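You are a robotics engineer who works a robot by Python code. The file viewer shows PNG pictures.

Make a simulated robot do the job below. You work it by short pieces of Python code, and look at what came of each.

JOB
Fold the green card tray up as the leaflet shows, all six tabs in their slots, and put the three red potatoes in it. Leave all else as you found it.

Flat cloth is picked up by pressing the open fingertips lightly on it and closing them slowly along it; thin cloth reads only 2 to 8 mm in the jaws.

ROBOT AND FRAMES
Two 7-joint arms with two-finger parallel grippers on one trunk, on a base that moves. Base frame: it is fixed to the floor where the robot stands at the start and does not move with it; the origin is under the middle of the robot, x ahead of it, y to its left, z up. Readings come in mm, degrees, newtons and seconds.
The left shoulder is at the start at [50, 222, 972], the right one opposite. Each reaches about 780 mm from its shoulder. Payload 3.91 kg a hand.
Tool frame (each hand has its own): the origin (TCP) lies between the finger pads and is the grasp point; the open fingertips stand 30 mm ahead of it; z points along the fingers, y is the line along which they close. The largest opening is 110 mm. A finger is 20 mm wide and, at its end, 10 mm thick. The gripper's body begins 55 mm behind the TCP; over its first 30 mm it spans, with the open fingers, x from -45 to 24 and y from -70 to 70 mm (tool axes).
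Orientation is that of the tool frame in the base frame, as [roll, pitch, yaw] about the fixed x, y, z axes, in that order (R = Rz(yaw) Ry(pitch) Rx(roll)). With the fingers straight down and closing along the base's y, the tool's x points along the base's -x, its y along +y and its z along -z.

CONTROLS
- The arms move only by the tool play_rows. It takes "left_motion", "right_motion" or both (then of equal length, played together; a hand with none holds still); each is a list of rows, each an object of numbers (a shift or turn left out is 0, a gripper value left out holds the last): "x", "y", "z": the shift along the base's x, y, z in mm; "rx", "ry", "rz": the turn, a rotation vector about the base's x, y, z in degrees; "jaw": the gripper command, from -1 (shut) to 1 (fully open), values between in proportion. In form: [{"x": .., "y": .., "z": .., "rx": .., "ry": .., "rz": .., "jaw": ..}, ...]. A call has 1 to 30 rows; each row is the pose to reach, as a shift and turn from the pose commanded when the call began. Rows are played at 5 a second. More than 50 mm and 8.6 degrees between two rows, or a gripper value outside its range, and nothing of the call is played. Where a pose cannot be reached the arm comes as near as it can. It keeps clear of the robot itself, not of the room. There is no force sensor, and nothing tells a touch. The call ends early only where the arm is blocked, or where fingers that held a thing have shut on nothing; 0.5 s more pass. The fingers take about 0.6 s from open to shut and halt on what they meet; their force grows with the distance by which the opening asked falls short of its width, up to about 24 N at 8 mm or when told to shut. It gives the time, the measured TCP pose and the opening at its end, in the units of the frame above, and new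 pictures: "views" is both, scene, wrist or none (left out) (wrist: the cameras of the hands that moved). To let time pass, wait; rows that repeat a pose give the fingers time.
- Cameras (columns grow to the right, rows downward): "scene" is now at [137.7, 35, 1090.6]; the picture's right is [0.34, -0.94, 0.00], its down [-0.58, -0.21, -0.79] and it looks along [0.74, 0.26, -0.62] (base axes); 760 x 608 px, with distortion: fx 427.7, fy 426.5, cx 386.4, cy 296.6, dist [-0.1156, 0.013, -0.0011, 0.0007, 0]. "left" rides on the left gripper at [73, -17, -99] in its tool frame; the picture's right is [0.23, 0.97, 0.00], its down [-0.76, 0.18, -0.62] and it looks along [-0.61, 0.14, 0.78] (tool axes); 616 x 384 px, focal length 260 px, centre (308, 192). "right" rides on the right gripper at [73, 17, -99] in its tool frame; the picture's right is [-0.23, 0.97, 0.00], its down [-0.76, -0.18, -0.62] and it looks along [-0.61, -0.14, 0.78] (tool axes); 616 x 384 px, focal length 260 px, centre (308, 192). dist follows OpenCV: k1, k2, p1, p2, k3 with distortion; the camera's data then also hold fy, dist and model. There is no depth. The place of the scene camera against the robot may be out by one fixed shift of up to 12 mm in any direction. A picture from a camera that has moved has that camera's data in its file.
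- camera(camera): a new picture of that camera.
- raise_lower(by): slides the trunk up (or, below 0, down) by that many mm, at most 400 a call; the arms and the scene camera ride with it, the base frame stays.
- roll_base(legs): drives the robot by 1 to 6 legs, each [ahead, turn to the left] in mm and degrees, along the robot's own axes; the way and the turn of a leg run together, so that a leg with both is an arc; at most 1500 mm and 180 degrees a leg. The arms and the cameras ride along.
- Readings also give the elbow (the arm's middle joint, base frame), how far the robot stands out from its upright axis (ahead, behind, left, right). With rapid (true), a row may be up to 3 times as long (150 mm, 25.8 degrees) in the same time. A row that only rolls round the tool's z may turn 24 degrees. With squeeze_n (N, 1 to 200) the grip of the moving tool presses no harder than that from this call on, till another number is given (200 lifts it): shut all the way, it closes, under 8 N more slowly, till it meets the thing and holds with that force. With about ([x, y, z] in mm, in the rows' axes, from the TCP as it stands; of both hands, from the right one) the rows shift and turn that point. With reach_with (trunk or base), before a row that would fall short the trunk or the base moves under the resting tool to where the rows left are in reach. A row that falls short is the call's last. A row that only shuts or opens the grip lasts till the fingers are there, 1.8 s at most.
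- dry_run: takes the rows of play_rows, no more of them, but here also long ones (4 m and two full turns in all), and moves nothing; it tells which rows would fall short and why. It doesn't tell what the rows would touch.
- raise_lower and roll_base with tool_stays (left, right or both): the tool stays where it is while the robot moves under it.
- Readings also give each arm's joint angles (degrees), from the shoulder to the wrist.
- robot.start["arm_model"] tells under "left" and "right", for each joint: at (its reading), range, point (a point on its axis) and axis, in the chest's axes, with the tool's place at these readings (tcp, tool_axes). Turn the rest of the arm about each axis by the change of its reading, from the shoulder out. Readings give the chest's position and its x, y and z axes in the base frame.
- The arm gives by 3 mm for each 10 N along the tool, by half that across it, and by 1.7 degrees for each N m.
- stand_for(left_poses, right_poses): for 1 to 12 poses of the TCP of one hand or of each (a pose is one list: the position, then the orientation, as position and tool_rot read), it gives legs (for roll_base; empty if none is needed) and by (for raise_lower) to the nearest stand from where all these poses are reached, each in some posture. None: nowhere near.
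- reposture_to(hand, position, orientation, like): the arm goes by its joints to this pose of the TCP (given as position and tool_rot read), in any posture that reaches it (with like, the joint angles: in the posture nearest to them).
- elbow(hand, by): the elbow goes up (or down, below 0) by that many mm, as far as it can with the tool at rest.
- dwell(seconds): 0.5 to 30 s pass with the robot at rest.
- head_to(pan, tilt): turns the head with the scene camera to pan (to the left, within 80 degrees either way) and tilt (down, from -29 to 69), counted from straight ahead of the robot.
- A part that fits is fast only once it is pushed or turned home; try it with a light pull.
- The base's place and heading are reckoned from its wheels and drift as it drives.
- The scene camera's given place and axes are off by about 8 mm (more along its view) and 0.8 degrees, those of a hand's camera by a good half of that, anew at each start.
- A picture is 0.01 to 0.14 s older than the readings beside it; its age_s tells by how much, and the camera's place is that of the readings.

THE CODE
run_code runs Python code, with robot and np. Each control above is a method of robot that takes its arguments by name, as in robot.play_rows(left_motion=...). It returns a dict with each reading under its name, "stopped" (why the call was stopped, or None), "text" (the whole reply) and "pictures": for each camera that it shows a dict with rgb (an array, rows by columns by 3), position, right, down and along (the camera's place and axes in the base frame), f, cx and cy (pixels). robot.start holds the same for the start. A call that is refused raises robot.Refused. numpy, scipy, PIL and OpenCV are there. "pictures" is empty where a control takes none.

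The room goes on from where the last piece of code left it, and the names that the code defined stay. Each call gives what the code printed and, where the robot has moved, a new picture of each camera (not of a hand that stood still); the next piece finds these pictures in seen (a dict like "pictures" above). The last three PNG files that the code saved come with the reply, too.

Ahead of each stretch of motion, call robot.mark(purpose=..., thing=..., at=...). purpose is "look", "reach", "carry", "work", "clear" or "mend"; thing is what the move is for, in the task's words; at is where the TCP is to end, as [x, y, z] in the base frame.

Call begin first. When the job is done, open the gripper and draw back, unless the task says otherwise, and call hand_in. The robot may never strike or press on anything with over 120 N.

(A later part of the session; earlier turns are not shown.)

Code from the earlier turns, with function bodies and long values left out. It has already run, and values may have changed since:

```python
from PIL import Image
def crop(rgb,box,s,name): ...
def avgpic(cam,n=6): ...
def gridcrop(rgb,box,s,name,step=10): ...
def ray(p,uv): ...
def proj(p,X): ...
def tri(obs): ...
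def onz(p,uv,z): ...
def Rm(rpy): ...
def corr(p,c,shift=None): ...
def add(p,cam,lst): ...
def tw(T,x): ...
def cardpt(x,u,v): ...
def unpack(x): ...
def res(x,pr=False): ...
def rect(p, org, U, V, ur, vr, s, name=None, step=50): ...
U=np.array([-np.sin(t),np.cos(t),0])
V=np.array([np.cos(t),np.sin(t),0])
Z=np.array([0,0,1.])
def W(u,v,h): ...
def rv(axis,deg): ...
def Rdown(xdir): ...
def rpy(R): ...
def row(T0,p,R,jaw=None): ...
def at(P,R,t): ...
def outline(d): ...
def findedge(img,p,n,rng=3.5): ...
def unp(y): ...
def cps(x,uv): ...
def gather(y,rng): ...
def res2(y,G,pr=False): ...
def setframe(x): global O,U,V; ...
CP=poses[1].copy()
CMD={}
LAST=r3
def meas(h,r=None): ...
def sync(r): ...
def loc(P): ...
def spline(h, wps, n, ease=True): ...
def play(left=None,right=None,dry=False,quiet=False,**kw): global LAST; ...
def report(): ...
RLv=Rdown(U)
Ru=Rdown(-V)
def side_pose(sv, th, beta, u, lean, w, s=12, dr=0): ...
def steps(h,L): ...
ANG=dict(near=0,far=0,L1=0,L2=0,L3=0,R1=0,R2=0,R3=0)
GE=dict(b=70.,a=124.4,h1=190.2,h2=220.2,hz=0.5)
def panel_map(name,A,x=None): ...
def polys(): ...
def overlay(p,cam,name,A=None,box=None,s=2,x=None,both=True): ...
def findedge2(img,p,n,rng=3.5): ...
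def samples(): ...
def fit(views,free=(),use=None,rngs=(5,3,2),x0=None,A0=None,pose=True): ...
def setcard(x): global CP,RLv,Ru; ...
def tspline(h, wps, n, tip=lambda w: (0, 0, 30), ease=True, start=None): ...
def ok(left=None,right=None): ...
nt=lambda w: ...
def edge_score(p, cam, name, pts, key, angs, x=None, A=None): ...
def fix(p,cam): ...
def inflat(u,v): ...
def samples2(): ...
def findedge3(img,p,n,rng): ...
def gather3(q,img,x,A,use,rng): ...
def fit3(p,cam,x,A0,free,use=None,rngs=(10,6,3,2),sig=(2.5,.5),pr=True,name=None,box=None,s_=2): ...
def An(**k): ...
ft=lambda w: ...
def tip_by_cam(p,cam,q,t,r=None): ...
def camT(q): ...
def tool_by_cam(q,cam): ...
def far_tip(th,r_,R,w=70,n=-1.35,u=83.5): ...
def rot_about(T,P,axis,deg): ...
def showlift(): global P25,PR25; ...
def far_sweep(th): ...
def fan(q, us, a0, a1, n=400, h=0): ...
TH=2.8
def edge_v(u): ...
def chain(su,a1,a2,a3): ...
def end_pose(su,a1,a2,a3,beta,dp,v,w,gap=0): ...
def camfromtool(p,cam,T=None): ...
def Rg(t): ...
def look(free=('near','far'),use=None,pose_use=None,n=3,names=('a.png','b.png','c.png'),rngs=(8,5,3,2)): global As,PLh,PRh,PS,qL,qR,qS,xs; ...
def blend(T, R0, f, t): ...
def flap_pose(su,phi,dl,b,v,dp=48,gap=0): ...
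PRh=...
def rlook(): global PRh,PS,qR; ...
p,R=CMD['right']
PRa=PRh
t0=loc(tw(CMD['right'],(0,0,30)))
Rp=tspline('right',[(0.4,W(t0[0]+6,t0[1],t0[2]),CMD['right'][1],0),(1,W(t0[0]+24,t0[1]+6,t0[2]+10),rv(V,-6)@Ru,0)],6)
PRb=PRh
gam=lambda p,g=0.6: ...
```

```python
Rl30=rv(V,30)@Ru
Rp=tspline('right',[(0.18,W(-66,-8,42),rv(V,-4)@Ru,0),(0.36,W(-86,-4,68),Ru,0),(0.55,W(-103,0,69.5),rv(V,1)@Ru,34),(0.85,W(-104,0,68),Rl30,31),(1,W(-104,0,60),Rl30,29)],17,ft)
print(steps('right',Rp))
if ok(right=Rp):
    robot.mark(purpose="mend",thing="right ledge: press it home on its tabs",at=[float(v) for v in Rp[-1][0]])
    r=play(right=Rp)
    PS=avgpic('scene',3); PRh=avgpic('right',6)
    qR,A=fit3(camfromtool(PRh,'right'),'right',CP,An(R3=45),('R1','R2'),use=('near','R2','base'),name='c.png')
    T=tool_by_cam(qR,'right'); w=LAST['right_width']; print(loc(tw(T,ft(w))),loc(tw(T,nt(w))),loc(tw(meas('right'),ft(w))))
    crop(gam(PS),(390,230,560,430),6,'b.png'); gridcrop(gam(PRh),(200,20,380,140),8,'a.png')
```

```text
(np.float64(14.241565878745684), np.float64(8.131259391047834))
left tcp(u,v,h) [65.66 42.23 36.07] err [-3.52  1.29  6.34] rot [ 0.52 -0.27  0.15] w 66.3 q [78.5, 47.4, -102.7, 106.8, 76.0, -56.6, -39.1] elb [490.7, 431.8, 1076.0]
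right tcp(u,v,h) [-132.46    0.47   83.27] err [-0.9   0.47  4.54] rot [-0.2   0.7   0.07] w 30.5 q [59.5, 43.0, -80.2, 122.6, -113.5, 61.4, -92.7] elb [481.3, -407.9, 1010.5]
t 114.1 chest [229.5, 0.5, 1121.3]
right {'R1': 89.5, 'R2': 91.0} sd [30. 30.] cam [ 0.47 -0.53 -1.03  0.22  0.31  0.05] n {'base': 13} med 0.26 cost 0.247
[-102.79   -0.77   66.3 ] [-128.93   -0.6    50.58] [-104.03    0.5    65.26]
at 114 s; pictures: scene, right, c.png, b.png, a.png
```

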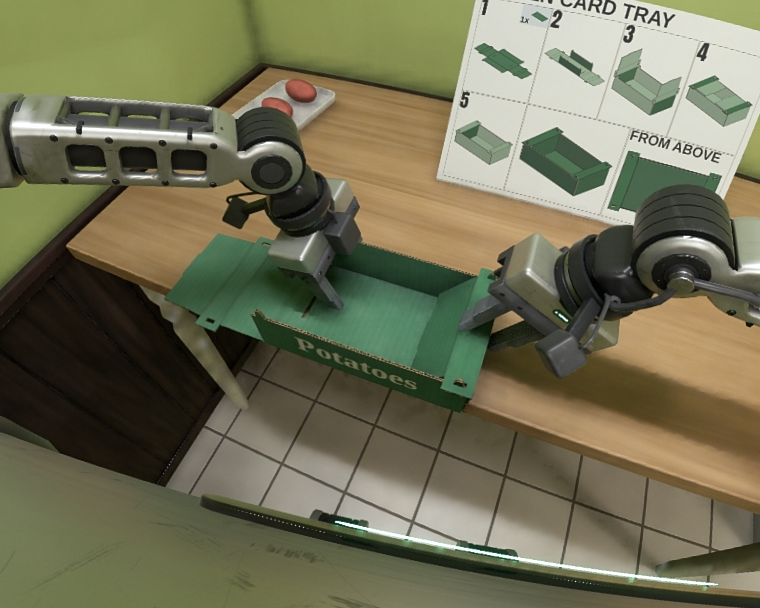

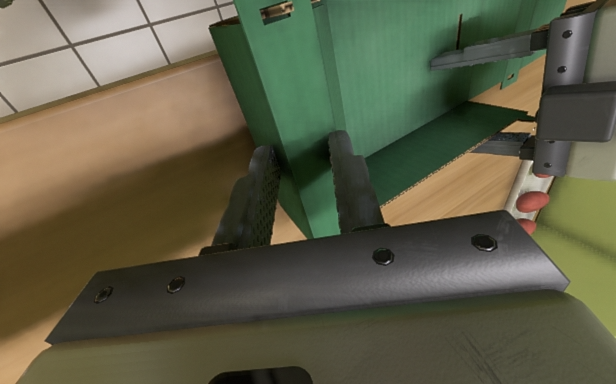

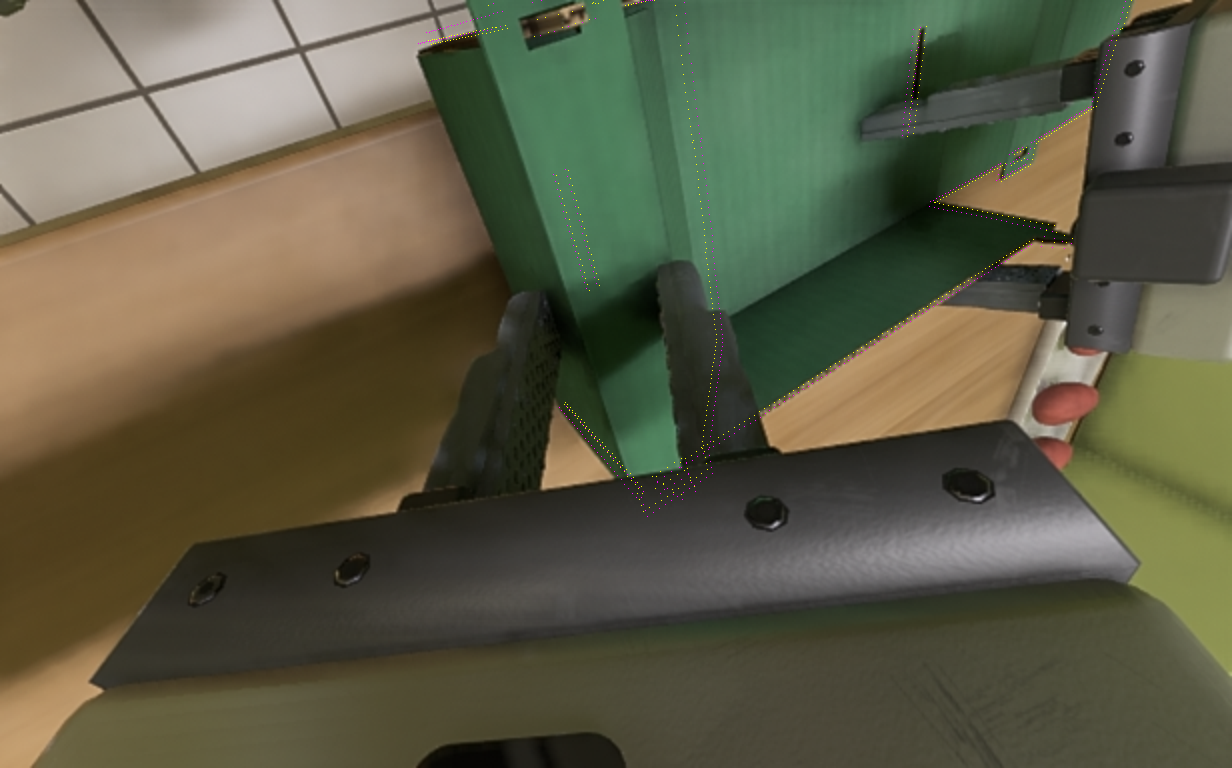

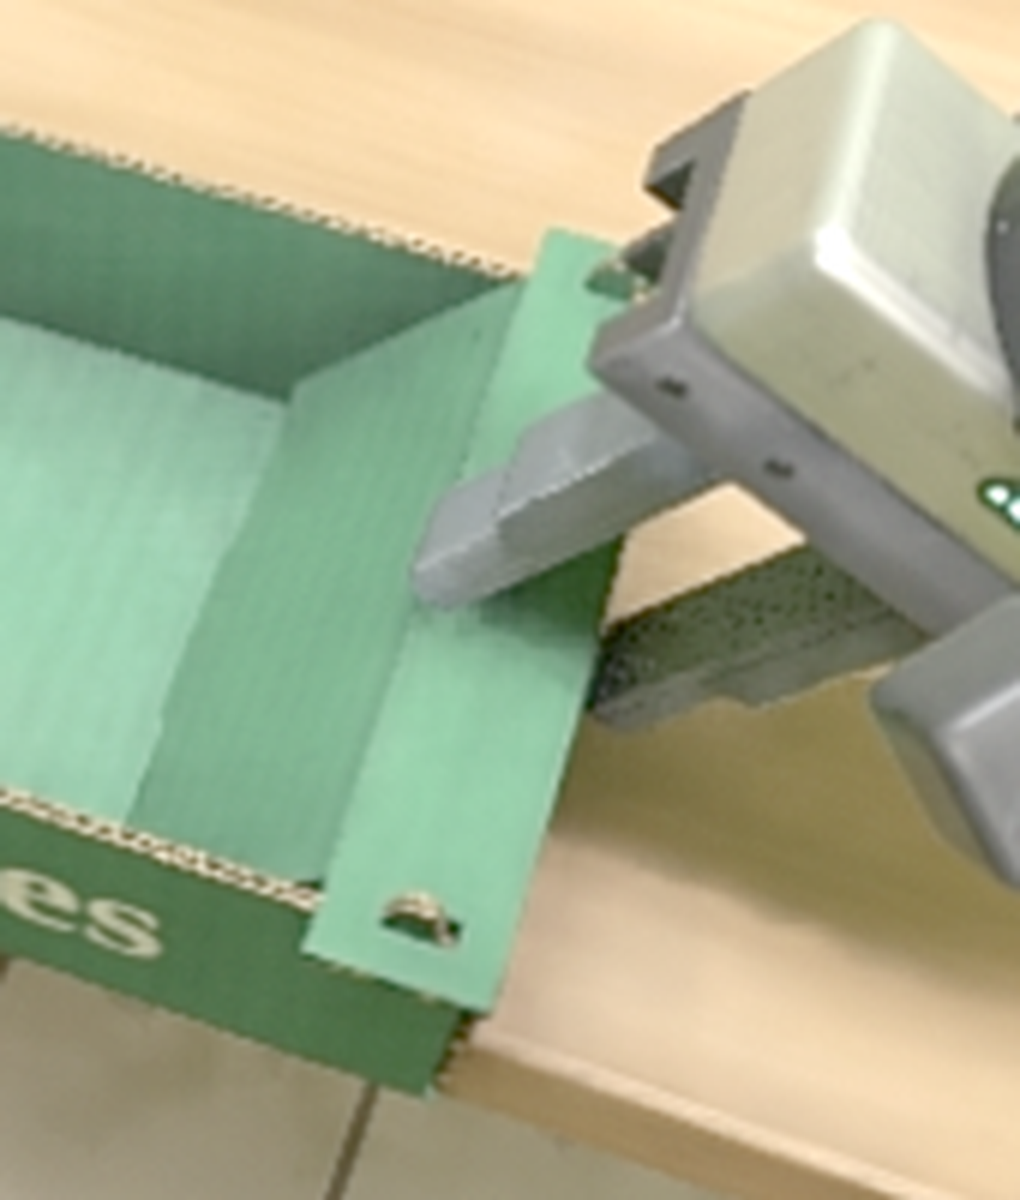

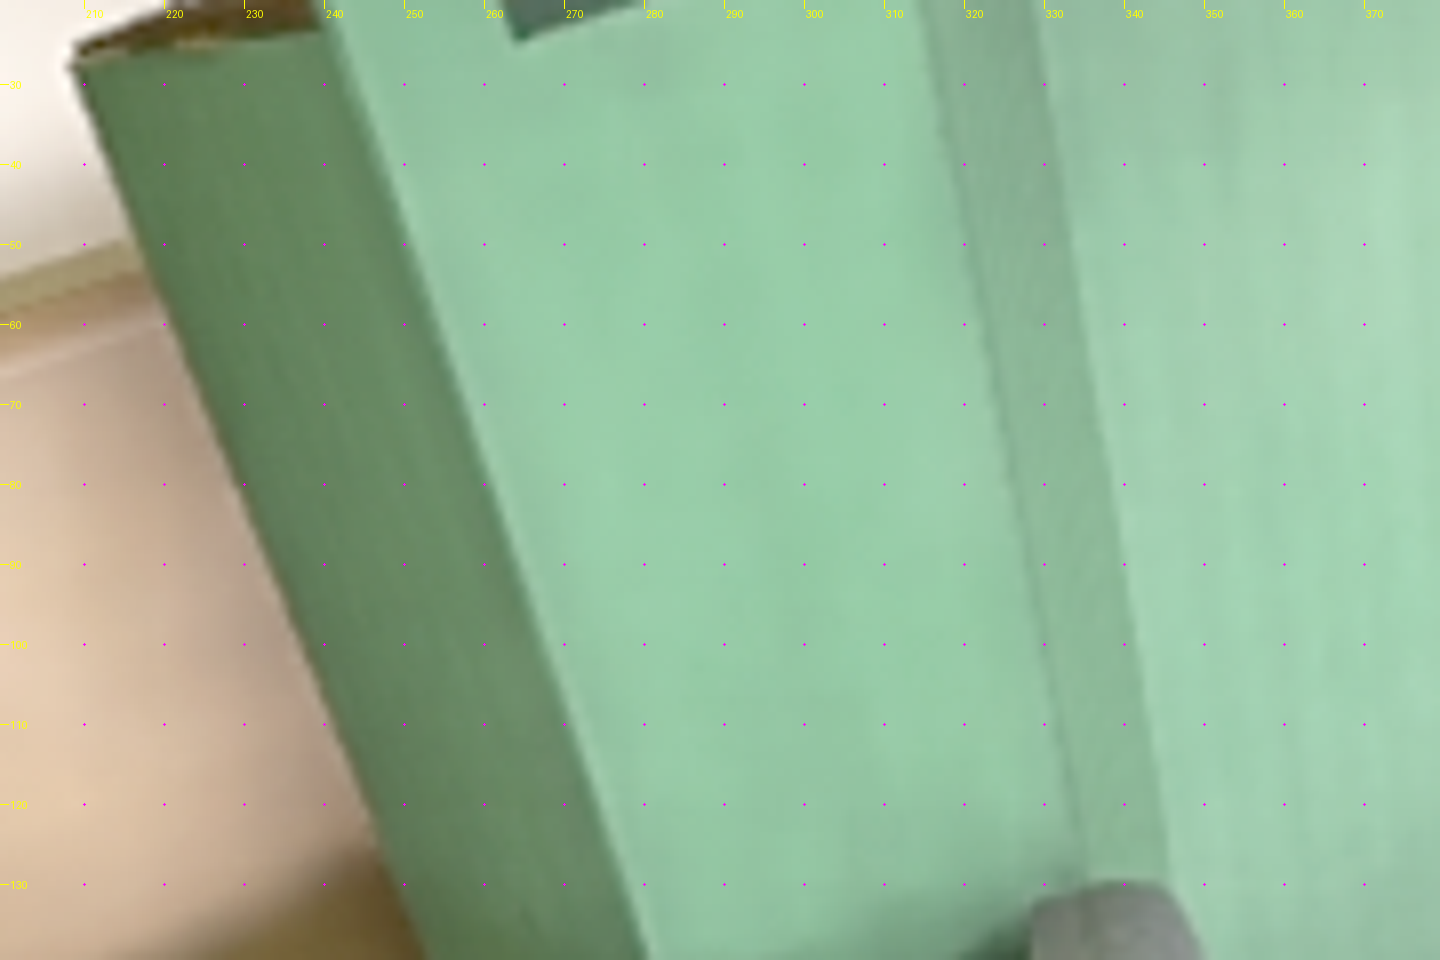

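```python
xs,_=fit([(PS,'scene')],(),use=('L1','L2','L3','near','far','R2','R1'),A0=An(R1=89.5,R2=91.5,R3=49),rngs=(5,3,2)); setcard(xs)
def flap_pt(su,phi,dl,d,v,gap=0,a1=89.6):
    P3_,rad,out,al=chain(su,a1,180-a1-dl,phi+dl); return P3_+rad*d+out*(TH/2+gap)+V*v
lt=lambda w:(-10,0,30)
Rp28=rv(V,-28)@RLv
t0=loc(tw(CMD['left'],lt(66))); print(t0)
Lp=tspline('left',[(0.08,W(t0[0]-2,t0[1]+1,t0[2]+9),CMD['left'][1],68),(0.33,W(t0[0]-14,t0[1]-6,72),rv(U,-6)@rv(V,-15)@RLv,68),(0.55,W(10,6,70),rv(V,-22)@RLv,30),(0.8,W(-35,0,42),Rp28,0),(1,flap_pt(-1,49,-1,48,0,4),Rp28,0)],17,lt)
for a in Lp[:9]: print(loc(tw(a,ft(a[2]))))
if ok(Lp):
    robot.mark(purpose="mend",thing="right inner flap: push it to its slot with the other hand",at=[float(v) for v in Lp[-1][0]])
    r=play(Lp)
    ANG.update(R1=89.6,R2=91.4,R3=48)
    PS=avgpic('scene',3); PLh=avgpic('left',4)
    xs,_=fit([(PS,'scene')],(),use=('L1','L2','L3','near','far','R2','R1'),rngs=(5,3,2))
    qL,A=fit3(camfromtool(PLh,'left'),'left',xs,ANG,('R3',),use=('near','far','R2','R3'),name='c.png',rngs=(6,4,2)); print(loc(tw(tool_by_cam(qL,'left'),lt(0))),loc(tw(CMD['left'],lt(0))))
```

```text
pose [605.23  90.65  -9.61 763.13] d(u,v,yaw) [-2.5   1.76] 0.66 {} sd [0.15 0.12 0.05] n {'near': 6, 'far': 30, 'L1': 13, 'L2': 9, 'L3': 44, 'R1': 4, 'R2': 7} med 0.26
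[55.11 44.52  2.89]
[62.95 79.19 12.62]
[61.04 79.34 23.35]
[58.95 78.33 40.42]
[56.41 76.58 58.38]
[53.17 74.24 70.83]
[48.84 70.42 72.5 ]
[41.69 57.19 70.53]
[32.49 39.15 68.41]
[22.62 24.11 66.72]
left tcp(u,v,h) [-36.01  -0.33  52.77] err [ 0.38 -0.33 -0.22] rot [ 0.   -0.3  -0.19] w 0.0 q [74.1, 40.6, -98.1, 109.7, 88.2, -52.8, -34.8] elb [511.4, 400.6, 1054.3]
right tcp(u,v,h) [-129.82   -2.71   83.17] err [-0.79  0.54  4.44] rot [-0.31  0.8   0.17] w 30.5 q [59.4, 43.0, -80.2, 122.7, -113.4, 61.4, -92.9] elb [482.9, -411.7, 1007.8]
t 118.0 chest [230.2, 0.9, 1121.1]
pose [604.92  90.78  -9.48 763.13] d(u,v,yaw) [ 0.08 -0.33] 0.12 {} sd [0.21 0.12 0.06] n {'near': 4, 'far': 17, 'L1': 19, 'L2': 15, 'L3': 44, 'R1': 2, 'R2': 7} med 0.2
left {'R3': 44.5} sd [25.38] cam [-0.44  0.39  0.18 -0.26  0.31 -0.15] n {'near': 36, 'far': 35, 'R3': 1} med 0.09 cost 0.038
[-59.61   0.13  31.95] [-59.3    0.    31.19]
at 118 s; pictures: scene, left, c.png
```

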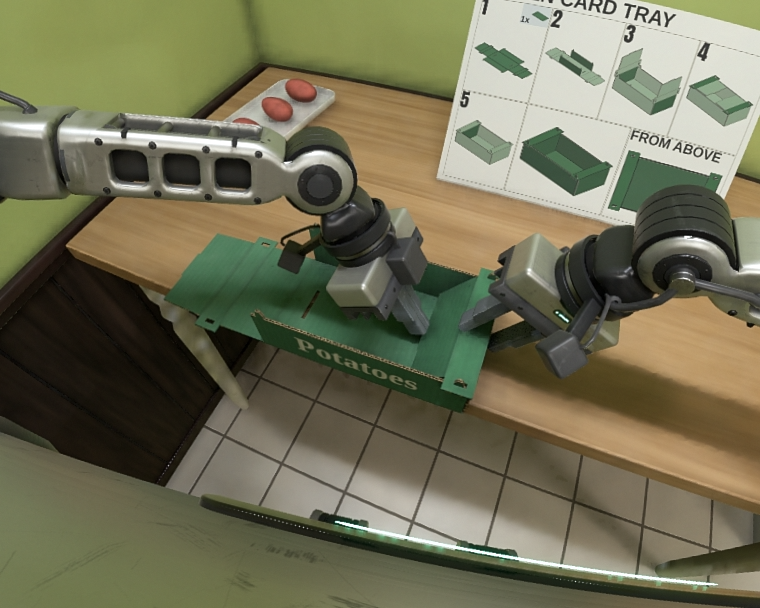

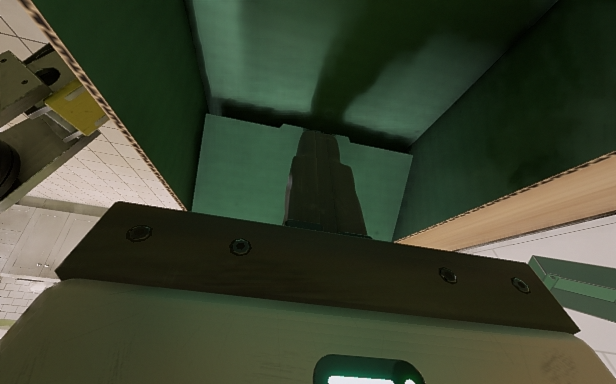

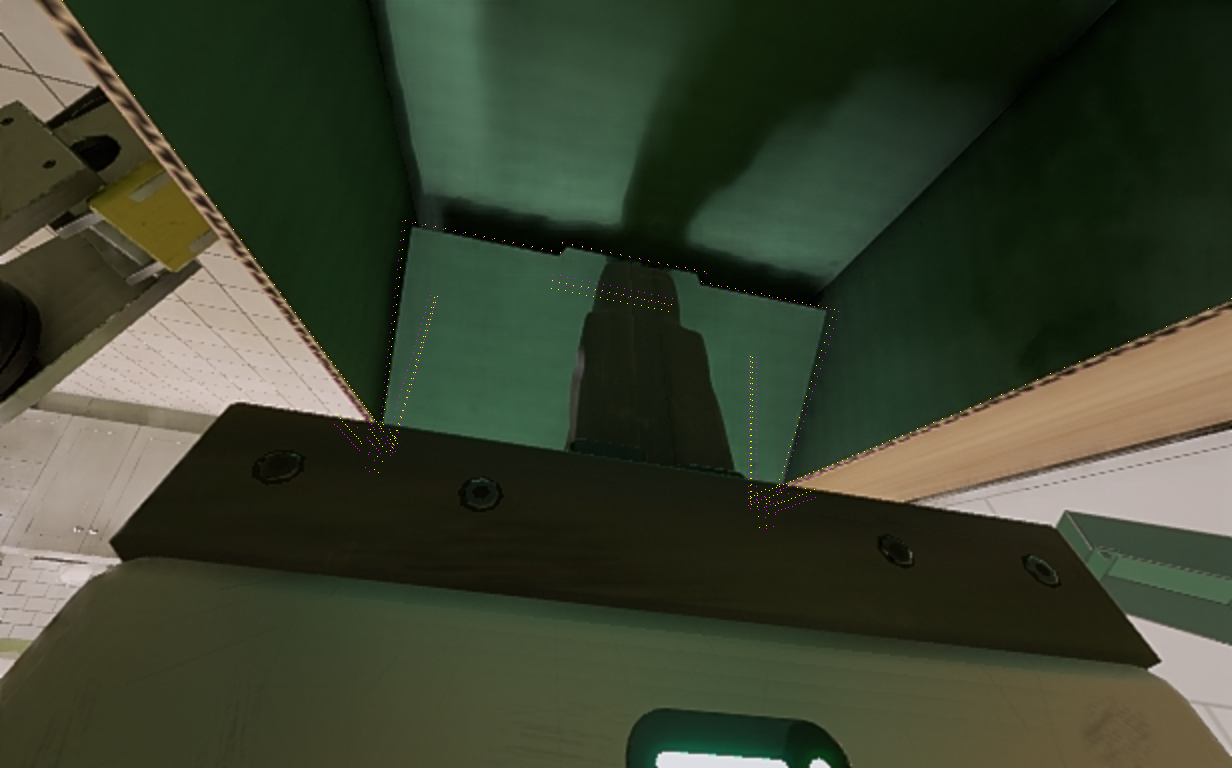

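```python
setcard(xs)
seq=[(50,-1,0),(56,-1,0),(63,-1,2),(70,0,6),(76,2,8.3),(81,4.3,8.3),(85,5.3,8.3),(88,5.5,8.3),(89.5,5.5,8.3),(90,5.5,8.3)]
pR,RR=CMD['right']
Lp=[(*at(flap_pt(-1,ph,dl,48,0),Rp28,lt(0)),0) for ph,dl,_ in seq]
Rp=[(pR+Z*dz,RR,29) for _,_,dz in seq]
if ok(Lp,Rp):
    robot.mark(purpose="work",thing="push the right inner flap's tab to the floor slot",at=[float(v) for v in Lp[-1][0]])
    r=play(Lp,Rp)
def llook():
    global PS,PLh
    PS=avgpic('scene',3); PLh=avgpic('left',8)
    gridcrop(gam(PLh,0.4),(240,95,400,175),8.5,'a.png'); crop(gam(PS),(390,230,560,430),6,'b.png')
llook()
```

```text
left tcp(u,v,h) [-65.6    1.1   42.37] err [5.09 1.05 1.3 ] rot [-0.09  0.4   0.15] w 0.0 q [73.0, 35.1, -98.6, 108.0, 84.1, -52.5, -29.3] elb [523.6, 378.9, 1044.5]
right tcp(u,v,h) [-133.96   -2.69   84.37] err [-4.85  0.51 -2.66] rot [ 0.21 -1.   -0.13] w 31.9 q [60.3, 42.9, -80.2, 122.8, -112.6, 63.5, -92.2] elb [484.9, -407.2, 1010.0]
t 120.3 chest [231.4, 2.0, 1122.3]
at 120 s; pictures: scene, right, left, a.png, b.png
```

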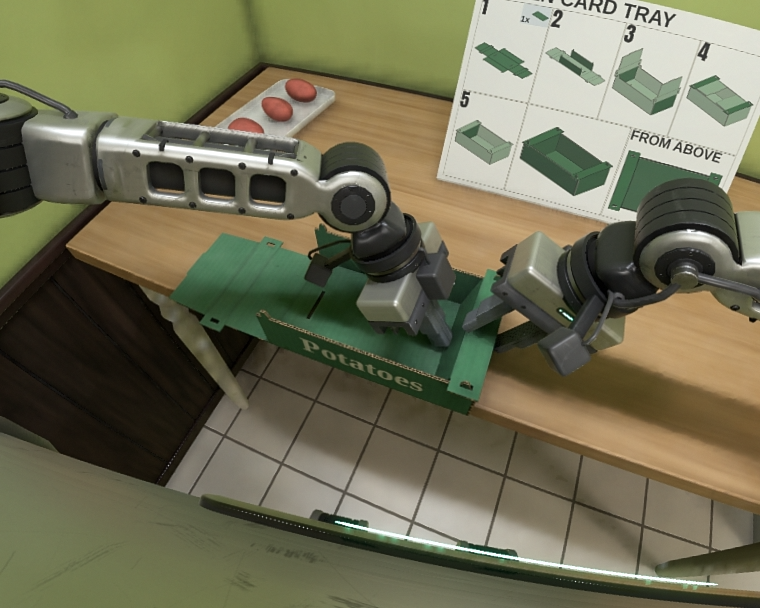

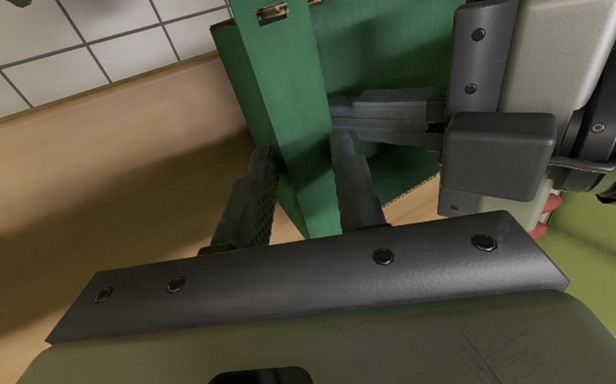

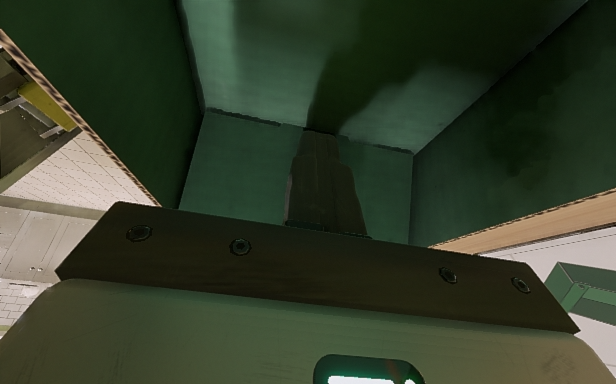

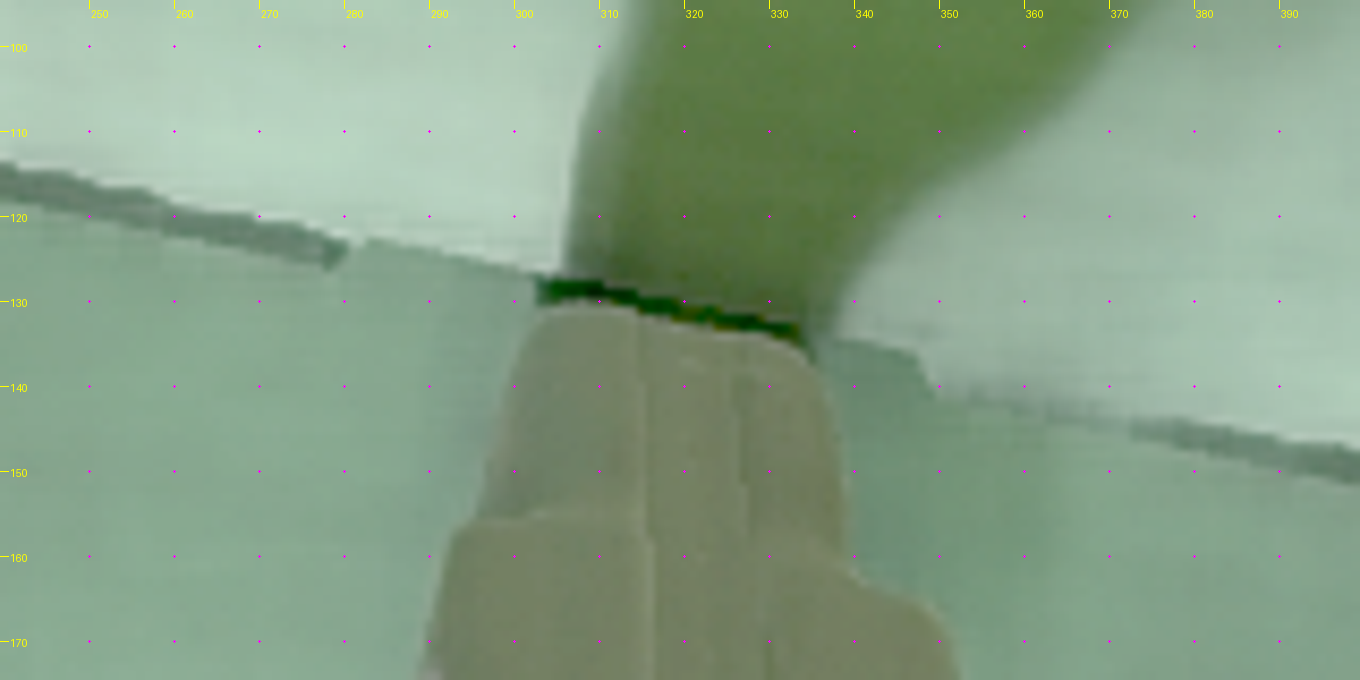

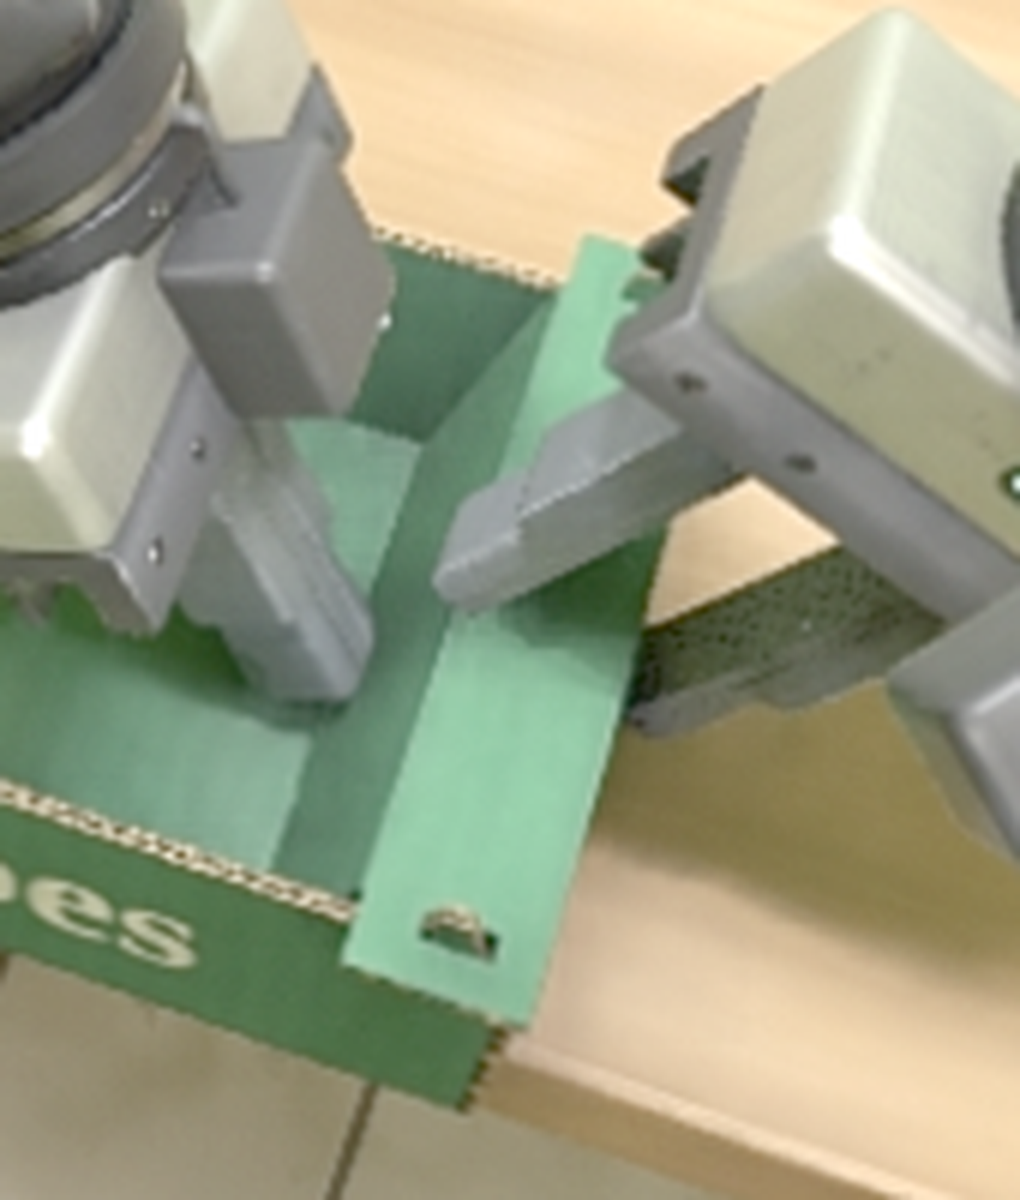

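```python
TRc=CMD['right']; piv=tw(TRc,nt(29)); pL,RL_=CMD['left']
Rp=[(*rot_about(TRc,piv,V,a),29) for a in (3,7,10,11)]
Lp=[(pL+Z*dz,RL_,0) for dz in (0.7,1.6,2.4,2.6)]
r=play(Lp,Rp); llook()
```

```text
left tcp(u,v,h) [-69.91   0.8   44.37] err [0.78 0.75 0.7 ] rot [-0.    0.1   0.01] w 0.0 q [73.0, 34.7, -98.4, 108.0, 84.2, -52.4, -29.1] elb [526.2, 378.8, 1043.5]
right tcp(u,v,h) [-138.74   -2.81   84.57] err [-3.34  0.4  -1.39] rot [ 0.26 -0.6  -0.24] w 30.4 q [54.5, 49.5, -78.0, 124.0, -110.8, 49.7, -99.5] elb [451.6, -434.1, 999.7]
t 121.4 chest [231.6, 1.9, 1122.2]
at 121 s; pictures: scene, right, left, a.png, b.png
```

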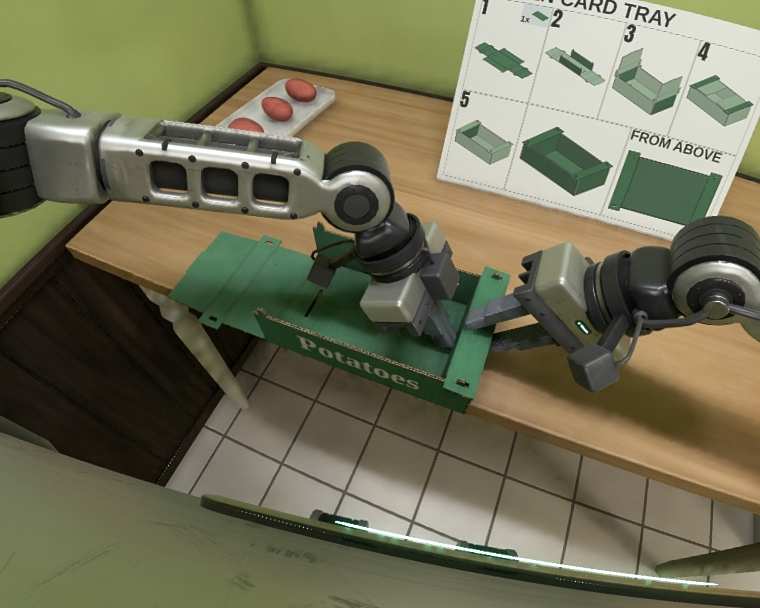

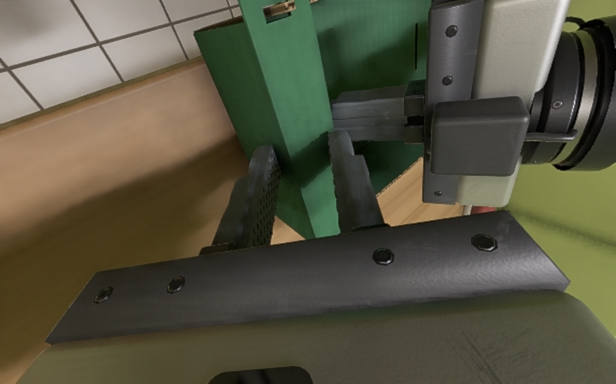

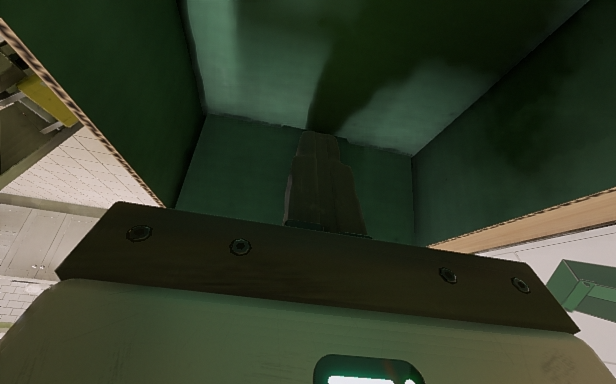

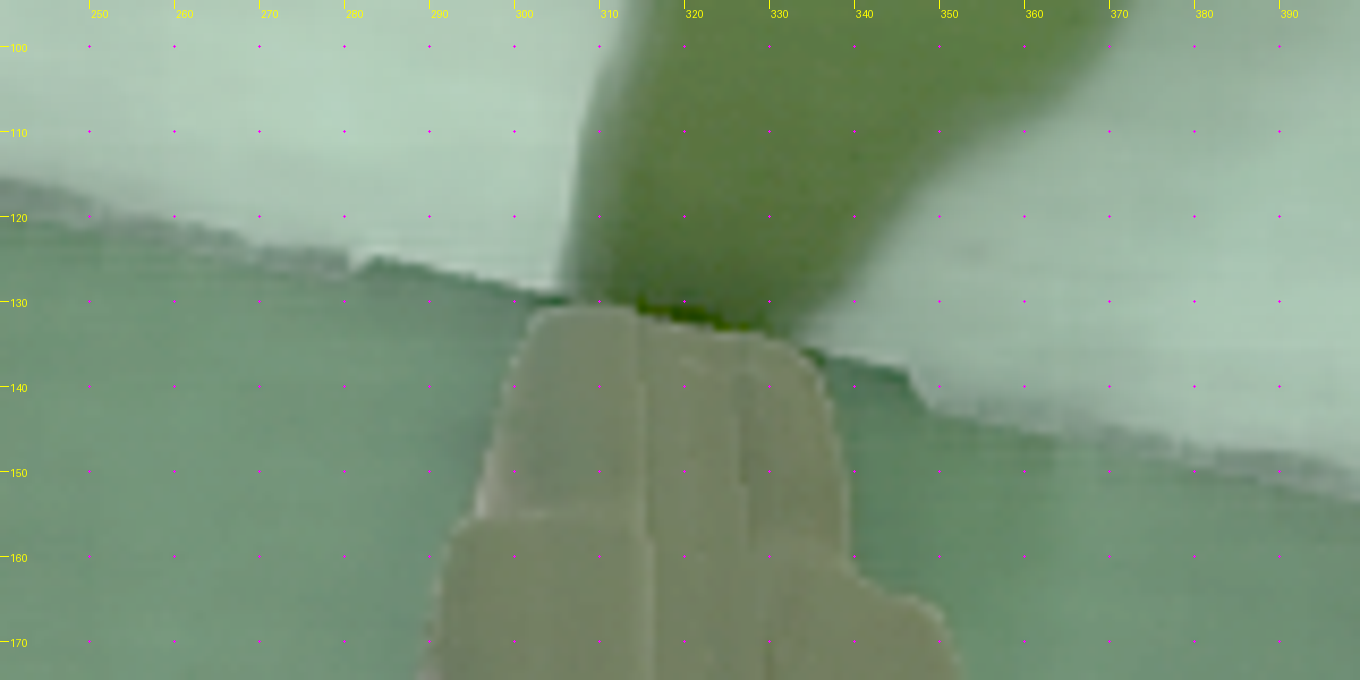

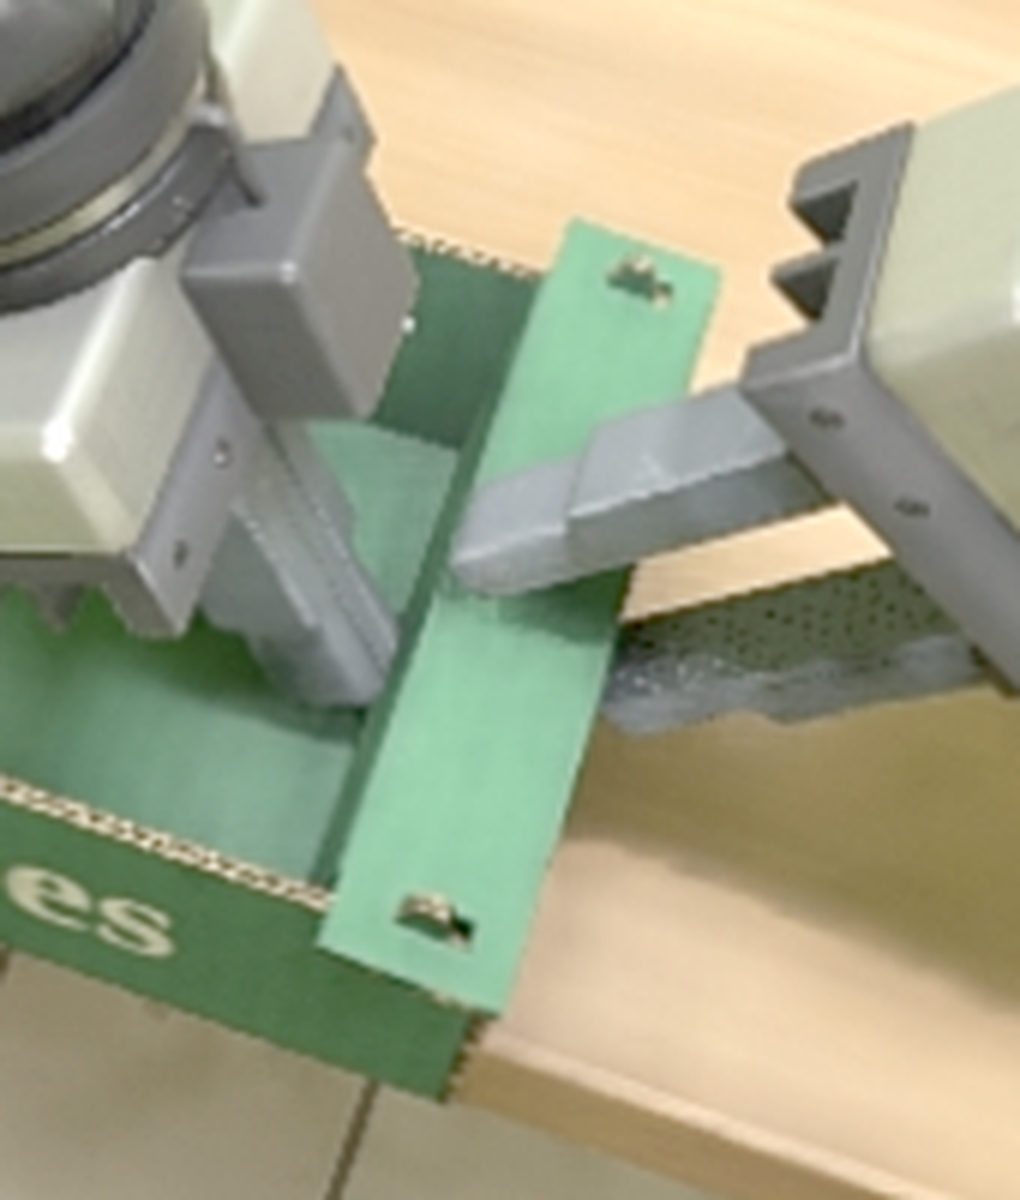

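```python
import inspect
report()
llook()
```

```text
left tcp(u,v,h) [-69.91   0.8   44.37] err [0.78 0.75 0.7 ] rot [-0.    0.1   0.01] w 0.0 q [73.0, 34.7, -98.4, 108.0, 84.2, -52.4, -29.1] elb [526.2, 378.8, 1043.5]
right tcp(u,v,h) [-138.74   -2.81   84.57] err [-3.34  0.4  -1.39] rot [ 0.26 -0.6  -0.24] w 30.4 q [54.5, 49.5, -78.0, 124.0, -110.8, 49.7, -99.5] elb [451.6, -434.1, 999.7]
t 121.4 chest [231.6, 1.9, 1122.2]
at 121 s; pictures: a.png, b.png
```

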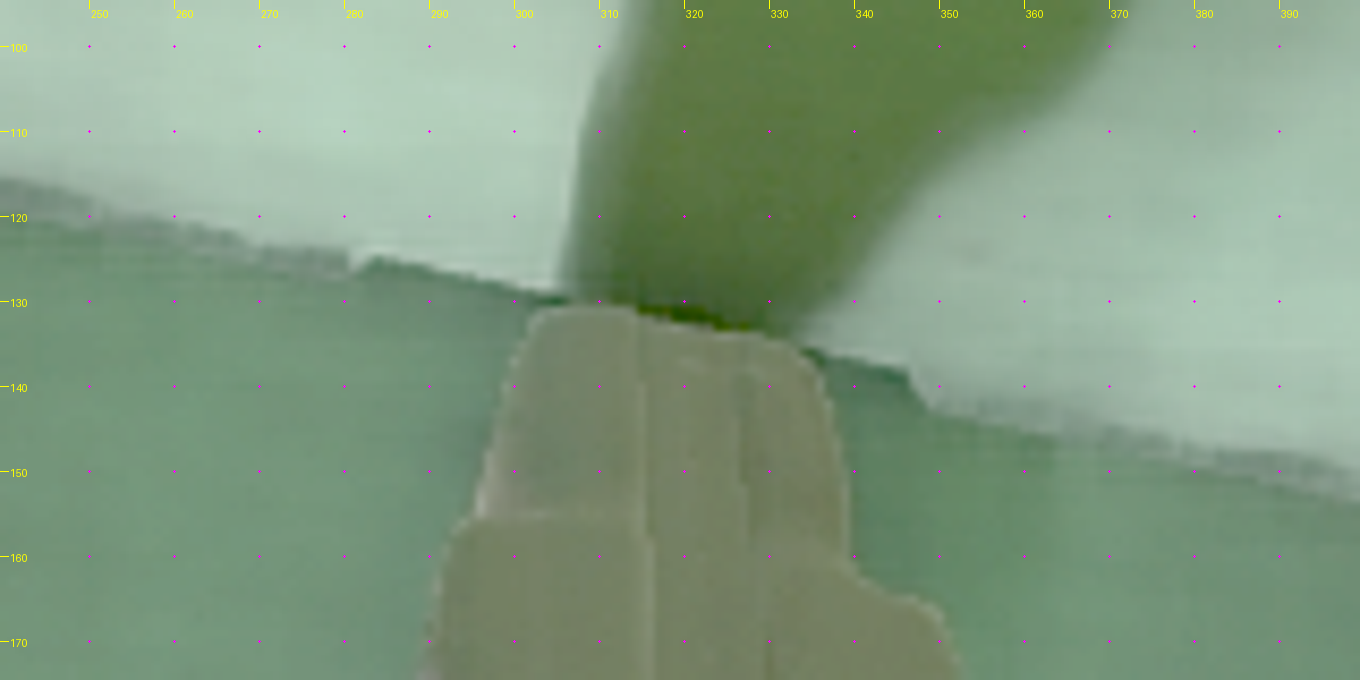

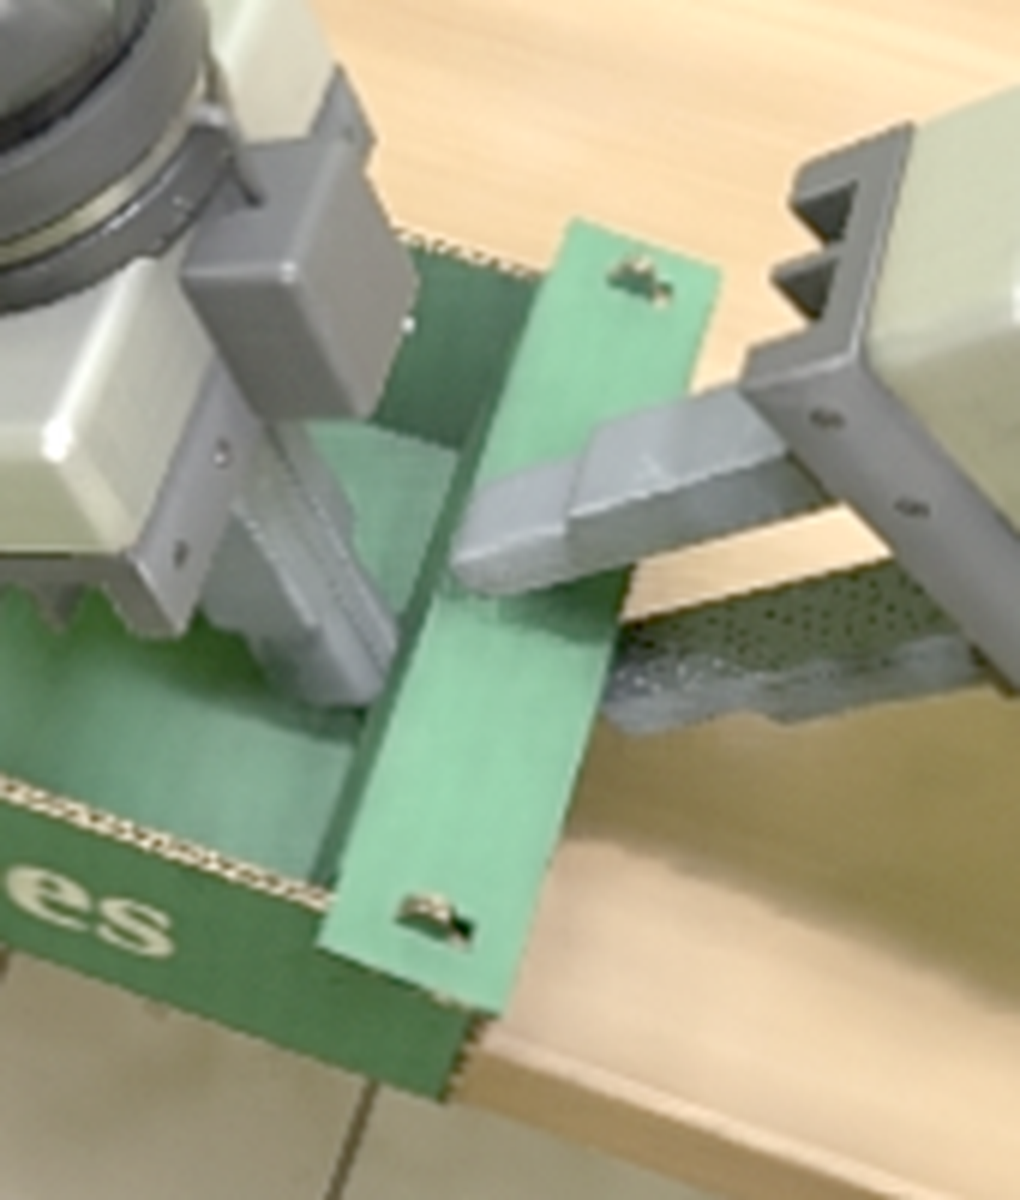

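```python
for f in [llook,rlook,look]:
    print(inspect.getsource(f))
print(ANG, CP, GE)
print(loc(CMD['left'][0]),loc(CMD['right'][0]), loc(tw(CMD['left'],lt)), loc(tw(meas('left'),lt)), loc(tw(meas('right'),nt(30.4))), loc(tw(meas('right'),ft(30.4))))
PS=avgpic('scene',4); Image.fromarray(PS['rgb']).resize((1520,1216),Image.BICUBIC).save('a.png')
PLh=avgpic('left',4); Image.fromarray(PLh['rgb']).resize((1232,768),Image.BICUBIC).save('b.png')
PRh=avgpic('right',4); Image.fromarray(PRh['rgb']).resize((1232,768),Image.BICUBIC).save('c.png')
```

```text
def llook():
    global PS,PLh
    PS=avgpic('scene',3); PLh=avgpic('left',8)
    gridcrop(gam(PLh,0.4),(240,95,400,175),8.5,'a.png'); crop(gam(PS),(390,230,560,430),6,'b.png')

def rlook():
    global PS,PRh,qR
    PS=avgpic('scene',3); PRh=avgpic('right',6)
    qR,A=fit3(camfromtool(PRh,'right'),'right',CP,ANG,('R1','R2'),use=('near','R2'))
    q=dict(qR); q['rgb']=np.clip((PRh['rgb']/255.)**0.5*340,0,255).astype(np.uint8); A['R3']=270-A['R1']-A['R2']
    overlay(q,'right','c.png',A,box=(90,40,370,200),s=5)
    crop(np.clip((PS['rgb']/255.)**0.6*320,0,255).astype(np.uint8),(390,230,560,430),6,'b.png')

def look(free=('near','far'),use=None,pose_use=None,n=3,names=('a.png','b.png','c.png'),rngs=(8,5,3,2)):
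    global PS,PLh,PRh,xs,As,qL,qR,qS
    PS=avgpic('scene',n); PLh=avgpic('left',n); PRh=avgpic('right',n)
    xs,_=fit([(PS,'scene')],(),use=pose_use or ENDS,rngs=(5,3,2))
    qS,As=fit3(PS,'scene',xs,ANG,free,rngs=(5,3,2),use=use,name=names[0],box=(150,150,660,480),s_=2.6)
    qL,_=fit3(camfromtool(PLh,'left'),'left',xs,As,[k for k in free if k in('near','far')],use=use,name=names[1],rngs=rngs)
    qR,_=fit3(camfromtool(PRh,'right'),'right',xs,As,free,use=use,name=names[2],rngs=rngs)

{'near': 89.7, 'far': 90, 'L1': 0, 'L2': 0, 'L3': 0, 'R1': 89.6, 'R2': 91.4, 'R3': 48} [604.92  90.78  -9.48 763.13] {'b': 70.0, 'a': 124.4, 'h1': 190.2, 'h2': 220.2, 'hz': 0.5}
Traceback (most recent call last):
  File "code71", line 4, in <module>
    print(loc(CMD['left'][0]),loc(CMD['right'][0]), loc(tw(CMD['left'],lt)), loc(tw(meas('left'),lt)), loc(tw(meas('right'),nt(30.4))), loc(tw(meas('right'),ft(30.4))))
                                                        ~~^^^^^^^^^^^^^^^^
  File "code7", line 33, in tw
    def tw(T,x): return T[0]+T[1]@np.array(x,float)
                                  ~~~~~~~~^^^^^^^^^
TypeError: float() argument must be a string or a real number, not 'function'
at 121 s; pictures: none, as the robot has not moved
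```

```python
LT=(-10,0,30)
print(loc(CMD['left'][0]),loc(CMD['right'][0]), loc(tw(CMD['left'],LT)), loc(tw(meas('left'),LT)), loc(tw(meas('right'),nt(30.4))), loc(tw(meas('right'),ft(30.4))))
PS=avgpic('scene',4); Image.fromarray(PS['rgb']).resize((1520,1216),Image.BICUBIC).save('a.png')
PLh=avgpic('left',4); Image.fromarray(gam(PLh)).resize((1232,768),Image.BICUBIC).save('b.png')
PRh=avgpic('right',4); Image.fromarray(gam(PRh)).resize((1232,768),Image.BICUBIC).save('c.png')
```

```text
[-70.68   0.05  43.67] [-135.4    -3.2    85.95] [-93.6   -0.    21.87] [-92.78   0.76  22.53] [-130.87   -2.9    51.87] [-107.73   -2.35   71.57]
at 121 s; pictures: a.png, b.png, c.png
```

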